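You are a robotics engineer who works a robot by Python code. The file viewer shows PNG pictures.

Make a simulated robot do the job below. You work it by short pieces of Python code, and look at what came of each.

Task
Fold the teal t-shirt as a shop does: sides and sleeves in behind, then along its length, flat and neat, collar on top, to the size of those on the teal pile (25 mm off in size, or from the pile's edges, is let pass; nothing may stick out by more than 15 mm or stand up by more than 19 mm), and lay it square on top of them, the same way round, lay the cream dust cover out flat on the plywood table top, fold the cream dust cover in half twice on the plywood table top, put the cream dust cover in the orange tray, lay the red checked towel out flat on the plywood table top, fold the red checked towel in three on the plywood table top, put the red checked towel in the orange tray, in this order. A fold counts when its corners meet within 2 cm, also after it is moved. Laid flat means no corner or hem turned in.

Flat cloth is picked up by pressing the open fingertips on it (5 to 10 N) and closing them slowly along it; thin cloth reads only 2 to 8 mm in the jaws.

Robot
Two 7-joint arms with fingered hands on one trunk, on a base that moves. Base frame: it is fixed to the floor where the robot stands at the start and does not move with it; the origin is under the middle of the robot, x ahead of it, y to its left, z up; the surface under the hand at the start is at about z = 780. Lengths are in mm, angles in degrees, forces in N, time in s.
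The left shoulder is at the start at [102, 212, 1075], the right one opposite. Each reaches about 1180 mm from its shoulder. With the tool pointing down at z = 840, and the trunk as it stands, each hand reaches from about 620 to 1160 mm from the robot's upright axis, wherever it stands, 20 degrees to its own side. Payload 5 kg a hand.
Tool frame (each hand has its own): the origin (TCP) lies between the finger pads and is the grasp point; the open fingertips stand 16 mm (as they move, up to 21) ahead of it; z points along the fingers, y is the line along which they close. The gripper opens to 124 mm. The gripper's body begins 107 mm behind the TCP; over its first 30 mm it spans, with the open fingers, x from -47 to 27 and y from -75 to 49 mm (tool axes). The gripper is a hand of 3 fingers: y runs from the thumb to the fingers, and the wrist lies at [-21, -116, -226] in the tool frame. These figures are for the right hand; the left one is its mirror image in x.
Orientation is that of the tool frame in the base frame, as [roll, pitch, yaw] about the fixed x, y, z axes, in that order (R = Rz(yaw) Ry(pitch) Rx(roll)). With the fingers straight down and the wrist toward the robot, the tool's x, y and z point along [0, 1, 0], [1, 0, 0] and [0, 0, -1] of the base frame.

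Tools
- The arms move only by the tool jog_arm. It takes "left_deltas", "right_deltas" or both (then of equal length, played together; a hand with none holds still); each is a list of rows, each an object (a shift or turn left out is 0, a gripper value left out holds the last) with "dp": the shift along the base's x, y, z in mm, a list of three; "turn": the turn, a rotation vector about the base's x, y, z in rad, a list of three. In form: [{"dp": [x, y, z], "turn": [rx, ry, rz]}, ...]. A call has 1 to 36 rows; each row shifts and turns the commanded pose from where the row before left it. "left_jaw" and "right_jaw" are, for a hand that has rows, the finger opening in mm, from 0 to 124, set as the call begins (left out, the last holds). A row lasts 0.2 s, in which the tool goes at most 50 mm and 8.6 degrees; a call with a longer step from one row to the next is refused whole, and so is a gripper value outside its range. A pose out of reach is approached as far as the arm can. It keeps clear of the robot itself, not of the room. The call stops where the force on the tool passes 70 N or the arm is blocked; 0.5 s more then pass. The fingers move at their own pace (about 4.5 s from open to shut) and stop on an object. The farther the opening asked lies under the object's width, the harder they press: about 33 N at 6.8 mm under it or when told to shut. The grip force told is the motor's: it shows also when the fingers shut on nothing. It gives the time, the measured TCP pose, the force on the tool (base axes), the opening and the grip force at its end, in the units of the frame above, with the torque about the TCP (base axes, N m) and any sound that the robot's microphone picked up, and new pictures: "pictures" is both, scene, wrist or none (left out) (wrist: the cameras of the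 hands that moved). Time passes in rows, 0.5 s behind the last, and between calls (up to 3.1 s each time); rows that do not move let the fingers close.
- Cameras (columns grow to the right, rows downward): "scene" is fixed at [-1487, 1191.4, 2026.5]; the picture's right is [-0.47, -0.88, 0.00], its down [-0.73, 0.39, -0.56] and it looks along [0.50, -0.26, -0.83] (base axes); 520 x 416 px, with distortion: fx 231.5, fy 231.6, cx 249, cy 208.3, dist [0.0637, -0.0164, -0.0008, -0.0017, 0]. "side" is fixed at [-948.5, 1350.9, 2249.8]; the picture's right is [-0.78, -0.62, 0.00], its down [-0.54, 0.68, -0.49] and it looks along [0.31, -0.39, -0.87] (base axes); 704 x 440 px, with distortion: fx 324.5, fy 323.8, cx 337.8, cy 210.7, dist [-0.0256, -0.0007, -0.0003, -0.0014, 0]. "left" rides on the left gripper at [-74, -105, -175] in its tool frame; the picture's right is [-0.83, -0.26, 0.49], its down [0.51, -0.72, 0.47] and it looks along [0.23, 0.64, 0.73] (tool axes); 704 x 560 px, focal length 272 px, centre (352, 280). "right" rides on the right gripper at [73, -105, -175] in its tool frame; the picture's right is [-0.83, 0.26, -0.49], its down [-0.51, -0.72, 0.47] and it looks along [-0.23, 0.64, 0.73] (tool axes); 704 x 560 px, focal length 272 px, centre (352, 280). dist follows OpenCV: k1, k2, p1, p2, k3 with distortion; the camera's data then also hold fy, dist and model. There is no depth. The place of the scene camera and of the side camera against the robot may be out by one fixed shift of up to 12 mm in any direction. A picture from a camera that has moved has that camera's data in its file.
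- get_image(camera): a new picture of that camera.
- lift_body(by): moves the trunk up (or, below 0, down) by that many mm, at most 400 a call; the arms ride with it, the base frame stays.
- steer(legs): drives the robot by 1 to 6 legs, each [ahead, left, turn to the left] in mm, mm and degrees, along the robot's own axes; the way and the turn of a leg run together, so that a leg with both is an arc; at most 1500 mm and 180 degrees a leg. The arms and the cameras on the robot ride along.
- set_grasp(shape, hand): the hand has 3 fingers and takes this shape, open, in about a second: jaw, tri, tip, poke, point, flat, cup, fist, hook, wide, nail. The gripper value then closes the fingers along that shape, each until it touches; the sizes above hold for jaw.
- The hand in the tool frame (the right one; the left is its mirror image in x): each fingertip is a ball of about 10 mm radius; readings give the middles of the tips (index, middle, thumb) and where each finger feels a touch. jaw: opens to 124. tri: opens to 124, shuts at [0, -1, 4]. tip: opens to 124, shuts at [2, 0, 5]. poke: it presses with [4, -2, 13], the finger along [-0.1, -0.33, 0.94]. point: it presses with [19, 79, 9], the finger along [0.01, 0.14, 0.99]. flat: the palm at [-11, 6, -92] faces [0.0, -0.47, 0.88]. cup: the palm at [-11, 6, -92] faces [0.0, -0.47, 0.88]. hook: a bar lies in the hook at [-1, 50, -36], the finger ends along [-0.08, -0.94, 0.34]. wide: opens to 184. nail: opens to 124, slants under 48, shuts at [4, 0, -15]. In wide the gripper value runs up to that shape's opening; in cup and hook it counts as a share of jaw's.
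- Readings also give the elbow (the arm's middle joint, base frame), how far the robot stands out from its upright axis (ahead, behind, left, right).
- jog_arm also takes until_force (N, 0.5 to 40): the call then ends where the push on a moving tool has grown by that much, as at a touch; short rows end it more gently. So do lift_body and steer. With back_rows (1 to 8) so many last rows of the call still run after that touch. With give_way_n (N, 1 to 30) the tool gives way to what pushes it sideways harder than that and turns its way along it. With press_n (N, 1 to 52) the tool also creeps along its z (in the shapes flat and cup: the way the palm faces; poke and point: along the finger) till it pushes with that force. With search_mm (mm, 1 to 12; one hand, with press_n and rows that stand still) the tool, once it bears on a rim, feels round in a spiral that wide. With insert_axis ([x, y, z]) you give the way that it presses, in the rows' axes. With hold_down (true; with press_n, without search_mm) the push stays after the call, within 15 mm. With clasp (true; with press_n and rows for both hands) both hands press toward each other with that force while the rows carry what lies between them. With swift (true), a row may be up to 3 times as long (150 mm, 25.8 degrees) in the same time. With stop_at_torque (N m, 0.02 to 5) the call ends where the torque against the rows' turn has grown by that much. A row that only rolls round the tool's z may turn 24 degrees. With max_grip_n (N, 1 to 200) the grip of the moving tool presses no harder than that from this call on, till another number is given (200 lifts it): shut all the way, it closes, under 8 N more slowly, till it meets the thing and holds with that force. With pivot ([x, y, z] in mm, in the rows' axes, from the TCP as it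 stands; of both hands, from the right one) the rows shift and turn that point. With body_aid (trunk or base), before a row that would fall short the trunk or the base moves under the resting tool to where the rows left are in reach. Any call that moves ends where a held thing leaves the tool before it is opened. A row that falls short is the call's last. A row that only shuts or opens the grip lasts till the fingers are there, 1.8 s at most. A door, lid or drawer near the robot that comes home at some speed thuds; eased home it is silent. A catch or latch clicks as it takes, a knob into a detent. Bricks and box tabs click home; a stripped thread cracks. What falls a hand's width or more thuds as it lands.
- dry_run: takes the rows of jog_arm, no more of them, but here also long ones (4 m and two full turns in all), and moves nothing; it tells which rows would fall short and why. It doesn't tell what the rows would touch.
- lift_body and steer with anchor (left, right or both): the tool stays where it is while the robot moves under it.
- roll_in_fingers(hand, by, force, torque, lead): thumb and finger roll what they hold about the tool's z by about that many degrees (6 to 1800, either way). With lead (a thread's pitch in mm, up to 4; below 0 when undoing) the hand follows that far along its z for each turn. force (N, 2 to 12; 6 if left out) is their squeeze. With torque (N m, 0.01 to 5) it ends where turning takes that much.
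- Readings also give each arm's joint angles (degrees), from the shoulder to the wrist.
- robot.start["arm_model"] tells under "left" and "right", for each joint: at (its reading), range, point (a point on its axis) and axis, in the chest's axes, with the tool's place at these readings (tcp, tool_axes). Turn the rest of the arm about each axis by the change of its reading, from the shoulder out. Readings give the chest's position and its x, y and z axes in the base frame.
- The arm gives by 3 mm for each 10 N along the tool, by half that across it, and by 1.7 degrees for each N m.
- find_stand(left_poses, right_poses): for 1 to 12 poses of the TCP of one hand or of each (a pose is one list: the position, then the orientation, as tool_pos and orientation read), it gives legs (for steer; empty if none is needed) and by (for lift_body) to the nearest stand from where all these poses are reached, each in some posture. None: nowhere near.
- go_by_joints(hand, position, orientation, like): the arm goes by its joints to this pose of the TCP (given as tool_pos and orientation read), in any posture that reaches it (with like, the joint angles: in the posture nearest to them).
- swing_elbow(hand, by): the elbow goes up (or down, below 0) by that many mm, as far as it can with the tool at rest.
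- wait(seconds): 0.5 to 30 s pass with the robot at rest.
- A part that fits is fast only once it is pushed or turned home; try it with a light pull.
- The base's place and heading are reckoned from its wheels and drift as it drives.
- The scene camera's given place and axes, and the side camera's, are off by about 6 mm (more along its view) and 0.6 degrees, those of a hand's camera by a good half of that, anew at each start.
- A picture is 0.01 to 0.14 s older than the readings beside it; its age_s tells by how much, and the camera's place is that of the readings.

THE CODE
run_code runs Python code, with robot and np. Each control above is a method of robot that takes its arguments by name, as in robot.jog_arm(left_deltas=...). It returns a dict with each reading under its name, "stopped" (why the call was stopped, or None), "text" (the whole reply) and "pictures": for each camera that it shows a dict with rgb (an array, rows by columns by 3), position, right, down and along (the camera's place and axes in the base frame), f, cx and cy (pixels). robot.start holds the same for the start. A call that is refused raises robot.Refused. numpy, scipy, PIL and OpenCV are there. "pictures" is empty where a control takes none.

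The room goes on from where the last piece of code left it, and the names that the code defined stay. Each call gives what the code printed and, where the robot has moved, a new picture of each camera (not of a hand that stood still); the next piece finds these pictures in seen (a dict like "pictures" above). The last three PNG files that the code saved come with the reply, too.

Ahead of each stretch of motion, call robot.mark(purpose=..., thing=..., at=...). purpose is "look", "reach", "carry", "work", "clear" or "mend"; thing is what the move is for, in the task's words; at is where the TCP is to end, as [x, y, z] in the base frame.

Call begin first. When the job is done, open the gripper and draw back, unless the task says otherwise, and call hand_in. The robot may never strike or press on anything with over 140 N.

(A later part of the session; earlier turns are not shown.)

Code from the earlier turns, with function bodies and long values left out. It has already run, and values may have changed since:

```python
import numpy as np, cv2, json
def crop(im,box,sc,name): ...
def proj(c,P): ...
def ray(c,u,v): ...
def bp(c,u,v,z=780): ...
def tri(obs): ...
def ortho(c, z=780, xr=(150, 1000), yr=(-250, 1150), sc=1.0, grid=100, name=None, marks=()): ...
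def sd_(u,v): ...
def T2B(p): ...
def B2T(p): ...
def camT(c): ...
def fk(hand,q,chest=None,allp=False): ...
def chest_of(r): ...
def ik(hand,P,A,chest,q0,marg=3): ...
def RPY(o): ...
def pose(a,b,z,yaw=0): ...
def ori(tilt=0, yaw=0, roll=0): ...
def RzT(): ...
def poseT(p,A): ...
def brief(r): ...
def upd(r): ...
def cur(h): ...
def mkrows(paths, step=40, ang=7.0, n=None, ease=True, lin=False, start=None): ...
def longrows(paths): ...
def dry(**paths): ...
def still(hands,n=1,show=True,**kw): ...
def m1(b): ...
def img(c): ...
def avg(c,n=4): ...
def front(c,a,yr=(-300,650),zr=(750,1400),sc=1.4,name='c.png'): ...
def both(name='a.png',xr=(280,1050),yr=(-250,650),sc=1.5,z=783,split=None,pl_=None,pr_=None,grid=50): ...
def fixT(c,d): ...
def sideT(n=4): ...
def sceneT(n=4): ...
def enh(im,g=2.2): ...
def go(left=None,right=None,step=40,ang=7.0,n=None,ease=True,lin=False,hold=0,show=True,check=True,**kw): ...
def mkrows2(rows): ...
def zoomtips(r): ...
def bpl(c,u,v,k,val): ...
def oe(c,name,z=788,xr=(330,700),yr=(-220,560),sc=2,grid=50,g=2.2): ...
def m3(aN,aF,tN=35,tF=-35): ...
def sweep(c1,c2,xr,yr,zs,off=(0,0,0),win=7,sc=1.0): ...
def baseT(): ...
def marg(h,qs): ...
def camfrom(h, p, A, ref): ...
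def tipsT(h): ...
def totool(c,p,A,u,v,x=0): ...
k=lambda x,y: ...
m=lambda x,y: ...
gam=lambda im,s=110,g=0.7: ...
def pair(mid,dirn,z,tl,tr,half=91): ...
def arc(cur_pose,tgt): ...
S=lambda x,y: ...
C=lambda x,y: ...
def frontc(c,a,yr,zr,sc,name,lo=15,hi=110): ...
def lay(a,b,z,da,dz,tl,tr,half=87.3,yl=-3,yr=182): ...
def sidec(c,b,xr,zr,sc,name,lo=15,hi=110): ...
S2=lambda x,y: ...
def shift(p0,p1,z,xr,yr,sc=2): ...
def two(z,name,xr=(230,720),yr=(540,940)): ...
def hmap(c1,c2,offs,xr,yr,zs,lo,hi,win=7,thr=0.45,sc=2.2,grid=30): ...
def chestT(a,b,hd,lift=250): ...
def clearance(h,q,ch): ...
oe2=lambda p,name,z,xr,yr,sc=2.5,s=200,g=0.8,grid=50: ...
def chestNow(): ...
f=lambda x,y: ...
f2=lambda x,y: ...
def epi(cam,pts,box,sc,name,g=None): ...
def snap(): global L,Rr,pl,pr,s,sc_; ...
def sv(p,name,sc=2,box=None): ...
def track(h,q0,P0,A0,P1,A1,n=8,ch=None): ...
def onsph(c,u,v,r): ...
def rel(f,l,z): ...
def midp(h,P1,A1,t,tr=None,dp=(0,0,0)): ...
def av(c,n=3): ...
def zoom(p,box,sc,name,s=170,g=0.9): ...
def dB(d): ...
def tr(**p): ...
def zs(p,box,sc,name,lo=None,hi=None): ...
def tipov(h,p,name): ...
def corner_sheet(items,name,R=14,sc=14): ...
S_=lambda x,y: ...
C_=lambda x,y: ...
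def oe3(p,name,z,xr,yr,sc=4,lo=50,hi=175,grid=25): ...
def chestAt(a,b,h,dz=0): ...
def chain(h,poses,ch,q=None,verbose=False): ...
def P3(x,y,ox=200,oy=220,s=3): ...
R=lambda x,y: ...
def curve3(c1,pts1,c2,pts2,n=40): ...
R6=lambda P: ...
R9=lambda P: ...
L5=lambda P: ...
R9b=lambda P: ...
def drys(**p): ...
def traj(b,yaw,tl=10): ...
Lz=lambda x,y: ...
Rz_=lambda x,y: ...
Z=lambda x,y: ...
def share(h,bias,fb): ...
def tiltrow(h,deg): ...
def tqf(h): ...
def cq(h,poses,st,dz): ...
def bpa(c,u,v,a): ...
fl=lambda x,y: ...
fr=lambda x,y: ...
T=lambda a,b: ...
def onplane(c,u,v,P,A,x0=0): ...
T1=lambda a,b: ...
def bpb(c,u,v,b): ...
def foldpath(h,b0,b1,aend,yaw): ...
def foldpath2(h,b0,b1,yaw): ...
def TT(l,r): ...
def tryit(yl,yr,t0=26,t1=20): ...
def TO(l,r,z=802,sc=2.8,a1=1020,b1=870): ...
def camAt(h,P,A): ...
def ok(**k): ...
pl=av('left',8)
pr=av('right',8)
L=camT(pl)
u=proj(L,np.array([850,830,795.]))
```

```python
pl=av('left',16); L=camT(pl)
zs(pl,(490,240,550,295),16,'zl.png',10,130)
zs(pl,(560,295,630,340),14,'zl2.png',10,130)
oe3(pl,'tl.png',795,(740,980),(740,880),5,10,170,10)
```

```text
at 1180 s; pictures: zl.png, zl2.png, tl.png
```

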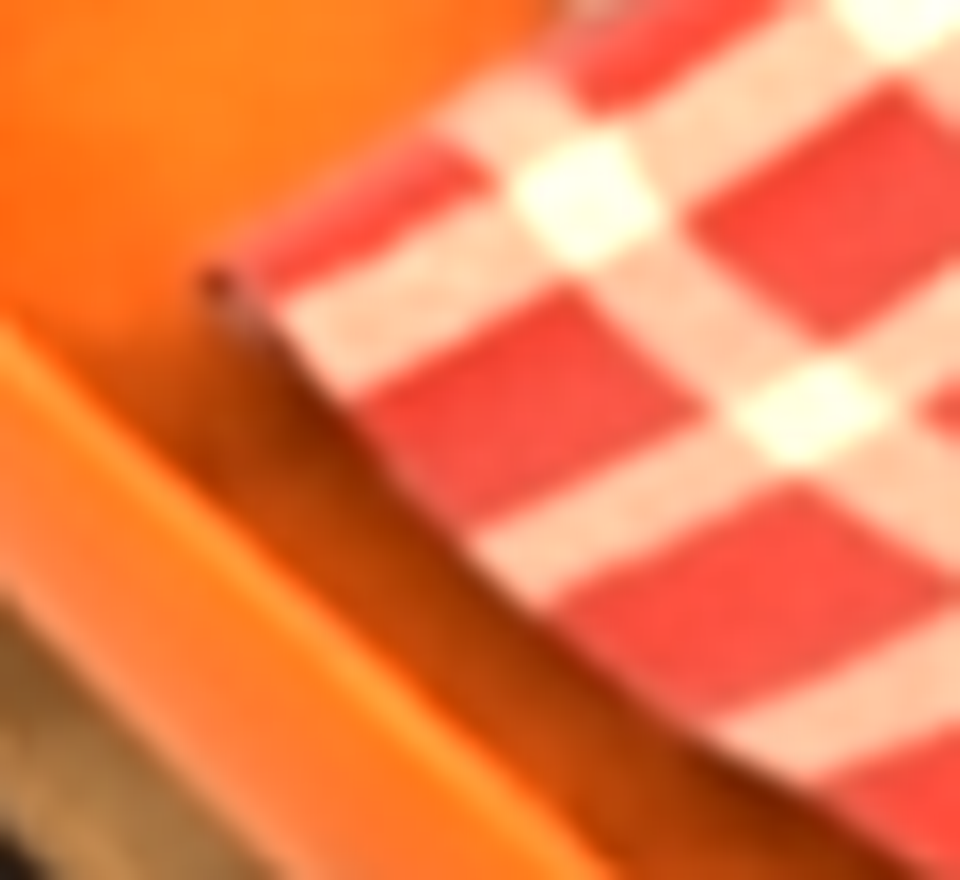

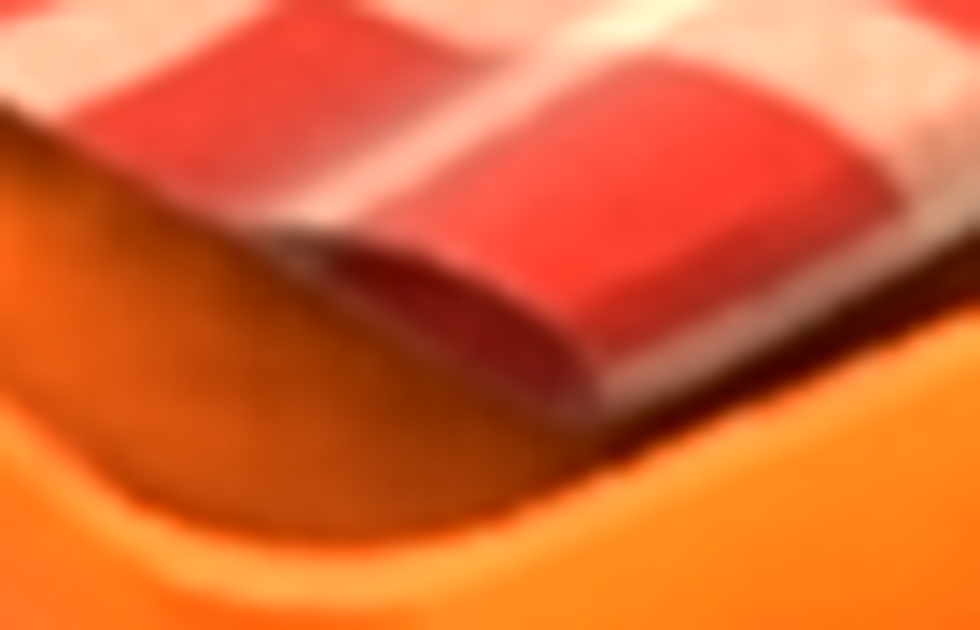

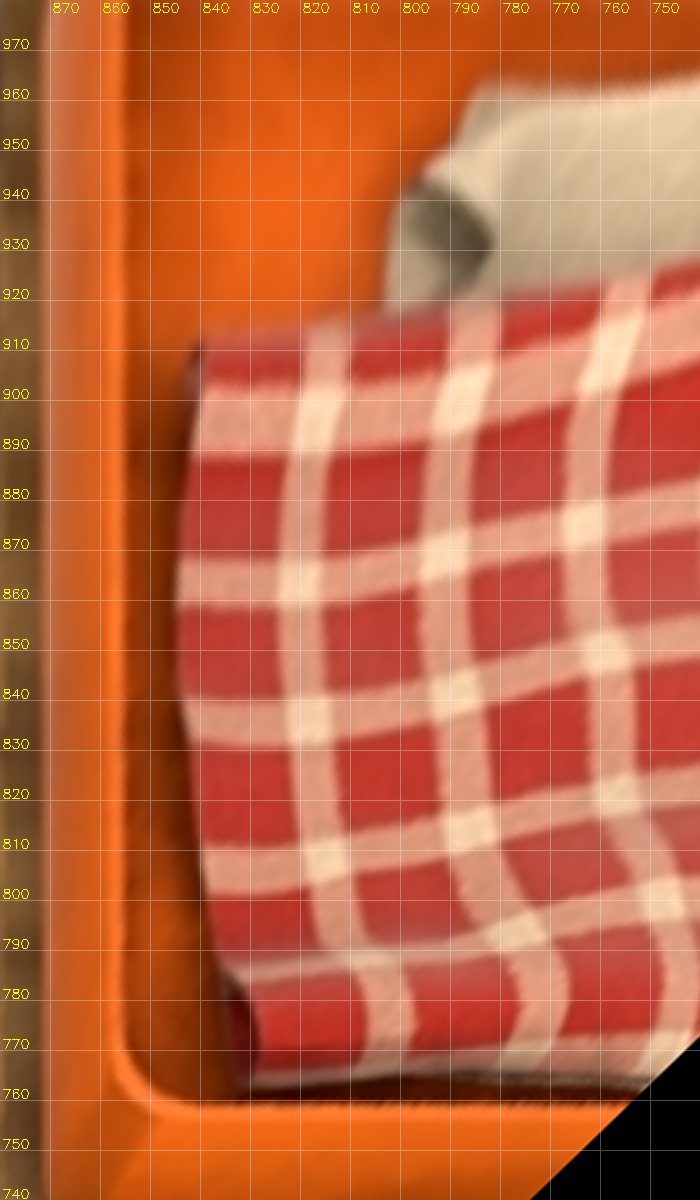

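```python
robot.mark(purpose='clear',thing='red checked towel',at=list(map(float,T2B(np.array([600,500,1030.])))))
r=go(left=[((580,850,1030),ori(8,5))],right=[((600,500,1030),ori(8,30))],step=40,left_jaw=100,right_jaw=100)
pl=av('left',8); pr=av('right',8); L=camT(pl); Rr=camT(pr)
oe3(pl,'tl.png',860,(280,720),(540,920),2.4,15,150,25)
oe3(pr,'tr.png',860,(280,720),(540,920),2.4,15,150,25)
```

```text
stopped: None | t 1182.9
left T [ 579.6  848.7 1031.6] ori [171.8, 0.1, 101.1] F [0.4, 0.9, 0.5] open 99.9 grip 0.0 q [63.4, 79.5, -28.3, 101.2, 77.4, -54.6, 8.2] elb [  -5.  838. 1170.]
right T [ 599.1  500.4 1031. ] ori [171.8, -0.4, 126.0] F [0.7, 0.0, -0.1] open 102.6 grip 0.1 q [98.1, 11.6, -70.5, 111.8, 32.6, -97.0, 68.0] elb [ 584.    4. 1088.]
at 1183 s; pictures: scene, right, left, side, tl.png, tr.png
```

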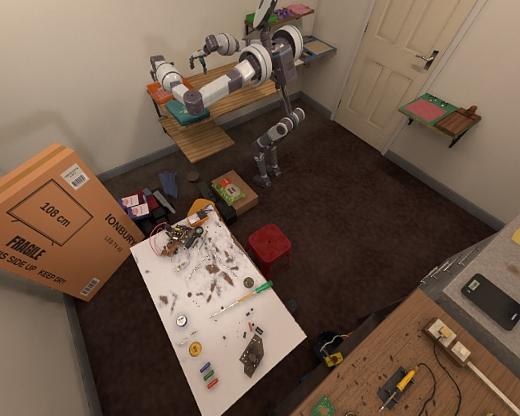

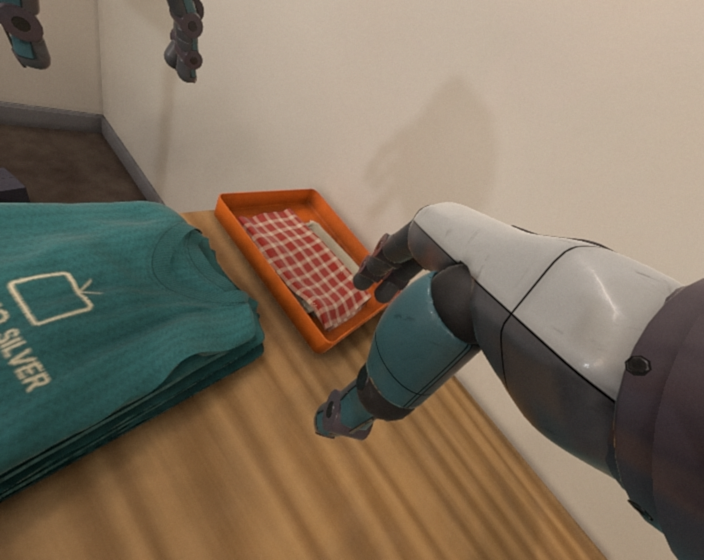

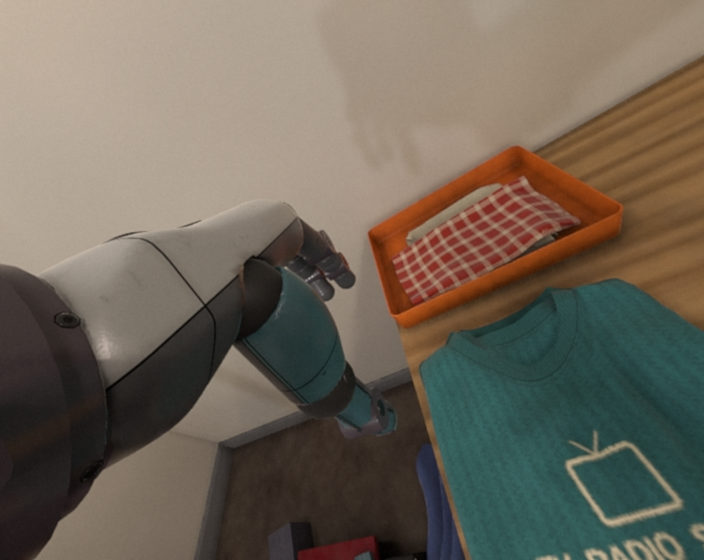

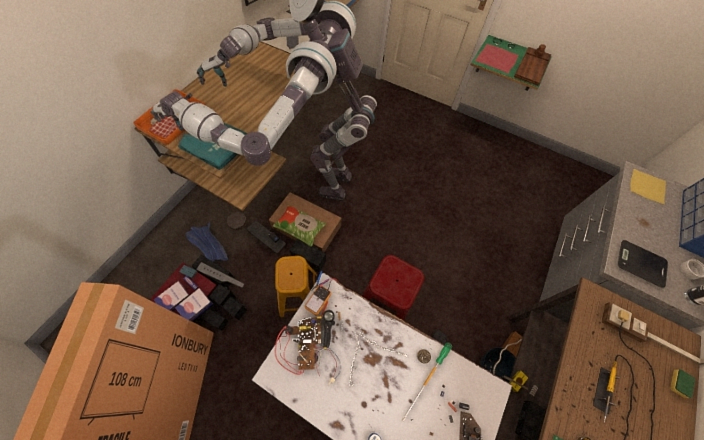

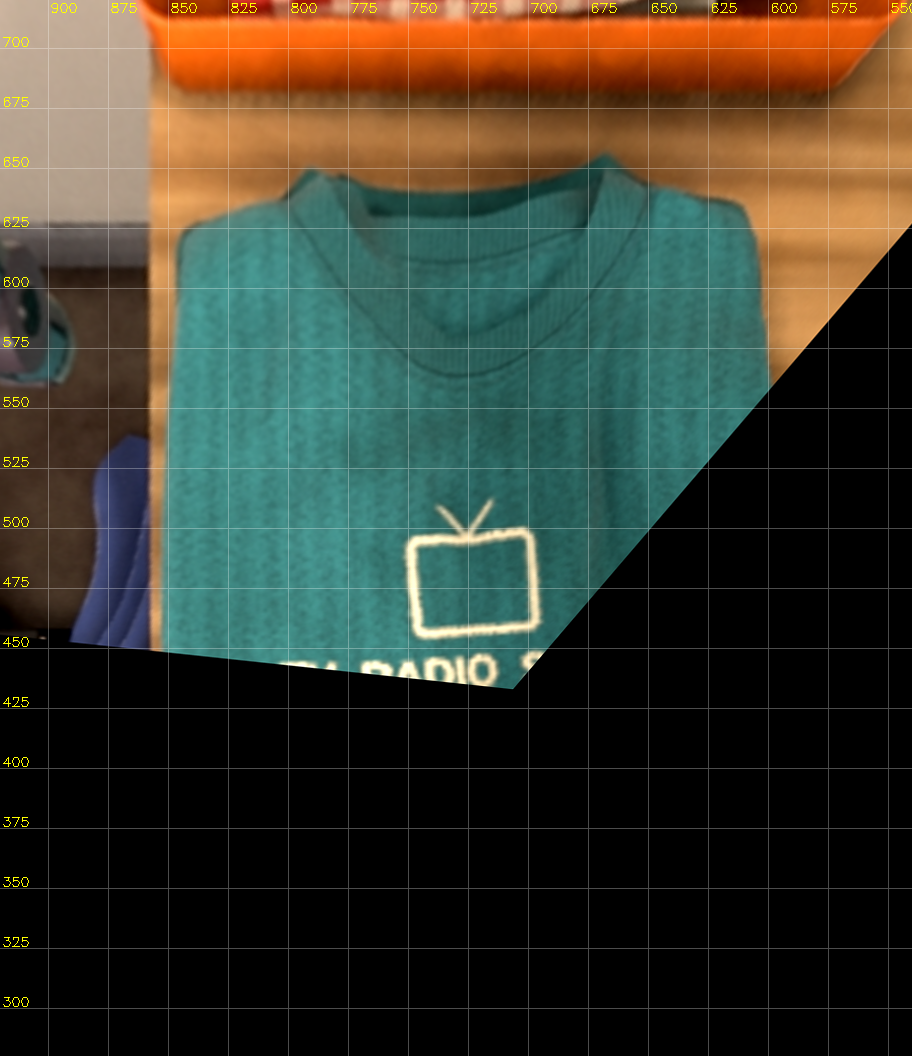

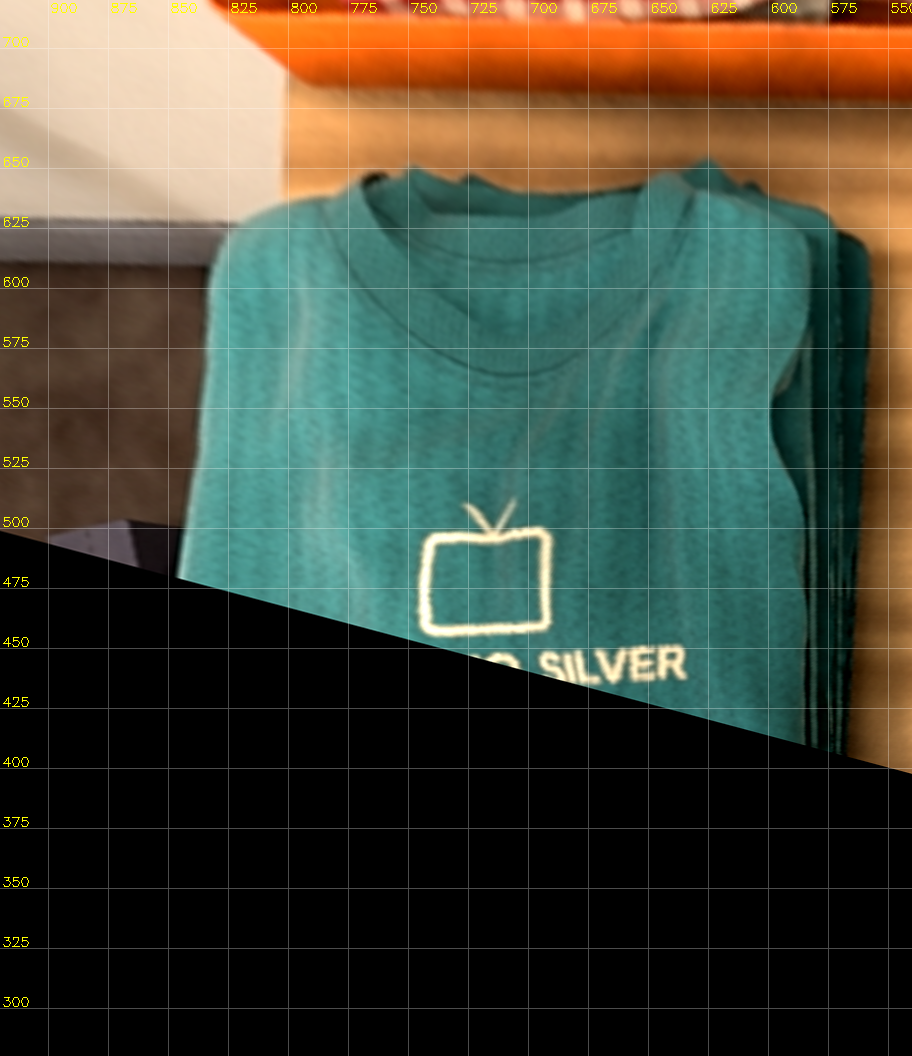

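```python
import cv2
from scipy.ndimage import map_coordinates, gaussian_filter, uniform_filter
pl=av('left',16); pr=av('right',16); L=camT(pl); Rr=camT(pr)
def samp(p,c,z,du=0):
    aa,bb=np.meshgrid(np.arange(670,430,-1.),np.arange(870,570,-1.),indexing='ij')
    Q=np.stack([aa,bb,np.full_like(aa,z)],-1)-c['position']
    w=Q@np.array(c['along']); u=Q@np.array(c['right'])/w*p['f']+p['cx']+du; v=Q@np.array(c['down'])/w*p['f']+p['cy']
    g=np.asarray(p['rgb'])[...,1].astype(float)
    im=map_coordinates(g,[v,u],order=3,cval=0); ok=(u>1)&(u<702)&(v>1)&(v<558)
    im=np.log(np.maximum(im,1)); return np.clip(gaussian_filter(im,0.8)-gaussian_filter(im,3.5),-.04,.04),ok
best=None
for da in (-1,0,1):
  zs_=np.arange(815,890,1.); S=[]
  for z in zs_:
    a,oa=samp(pl,L,z,2); b,ob=samp(pr,Rr,z); b=np.roll(b,da,0)
    f=lambda x:gaussian_filter(x,6)
    S.append(np.where(oa&ob,f(a*b)/np.sqrt(f(a*a)*f(b*b)+1e-12),-1))
  S=np.array(S); sc=np.clip(S.max(0),0,1).mean(); print(da,sc)
  if best is None or sc>best[0]: best=(sc,S)
S=best[1]; Z=zs_[S.argmax(0)]; C=S.max(0)
print('    ',' '.join('%4d'%(870-j) for j in range(20,290,15)))
for i in range(30,230,15):
    print('%4d'%(670-i),' '.join(('%4d'%Z[i,j] if C[i,j]>.5 else '   .') for j in range(20,290,15)))
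zs(pr,(60,290,280,430),5,'zr.png',10,130)
```

```text
-1 0.4412395447493981
0 0.4682738045916297
1 0.4682540970606459
      850  835  820  805  790  775  760  745  730  715  700  685  670  655  640  625  610  595
 640    .  828    .    .  843  842  826  822  822  822  825  889  889  834  835  889  889  889
 625  889  828  845  846  845  842    .  826  824  823  825  826    .  867    .  850  837  823
 610    .  843  844  860  847  847    .    .  825  823  823    .  830    .  835  837  853  823
 595    .    .  859  873  833  848    .    .  826  840    .  829  822    .    .  867  856    .
 580  839  841  856  837  834  851    .  834  829  828  828    .    .    .    .    .    .    .
 565  827  842  857  870  852  850    .  835  832  831    .    .  838    .  818  851    .  857
 550  829  829  858  871  850  849    .    .    .    .    .    .  840  852  835  838    .    .
 535  829  829  845  861  875  851  851    .  841  842  843  843  841  840    .    .    .    .
 520    .  846  845  875  887  886  854  846  841  845  846  846    .  840    .    .    .    .
 505    .    .    .  859  872  854  850  848  843  845  849  849    .    .    .    .    .    .
 490    .    .    .    .    .  853  850  850  849  850  851  851    .    .    .    .    .    .
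 475    .    .    .    .    .  824  853  853  848  850  853  853    .    .    .    .    .    .
 460    .    .    .    .    .    .    .  854  849  851  853    .    .    .    .    .    .    .
 445    .    .    .    .    .    .    .    .    .    .    .    .    .    .    .    .    .    .
at 1183 s; pictures: zr.png
```

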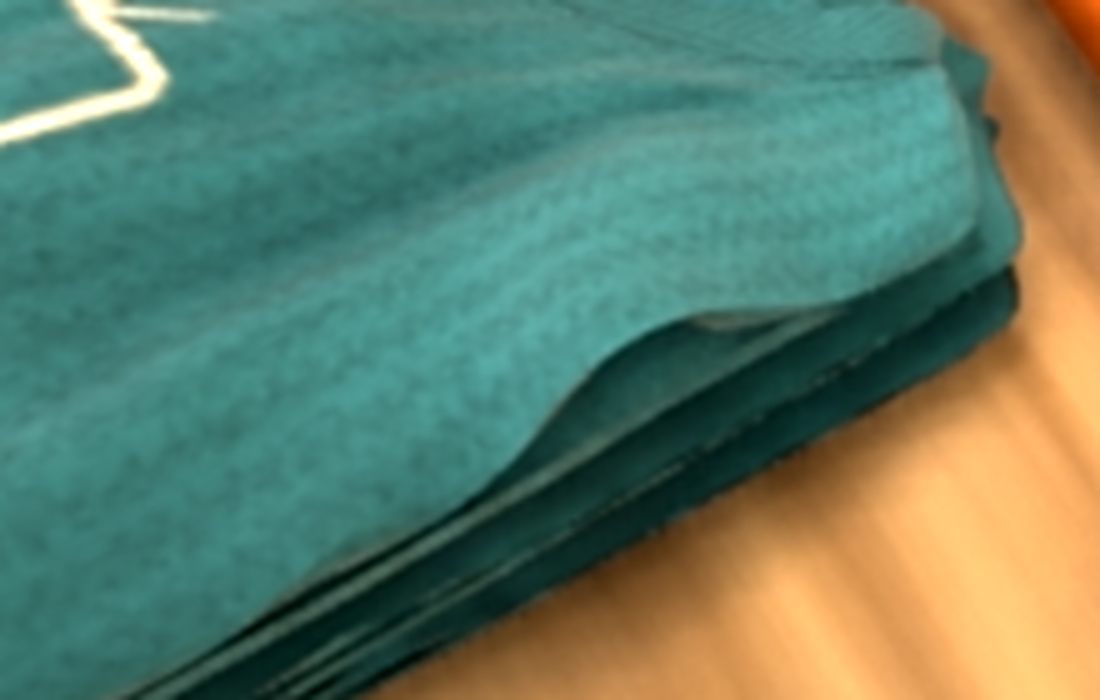

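Request:
hand_in()

```text
Handed in.
```

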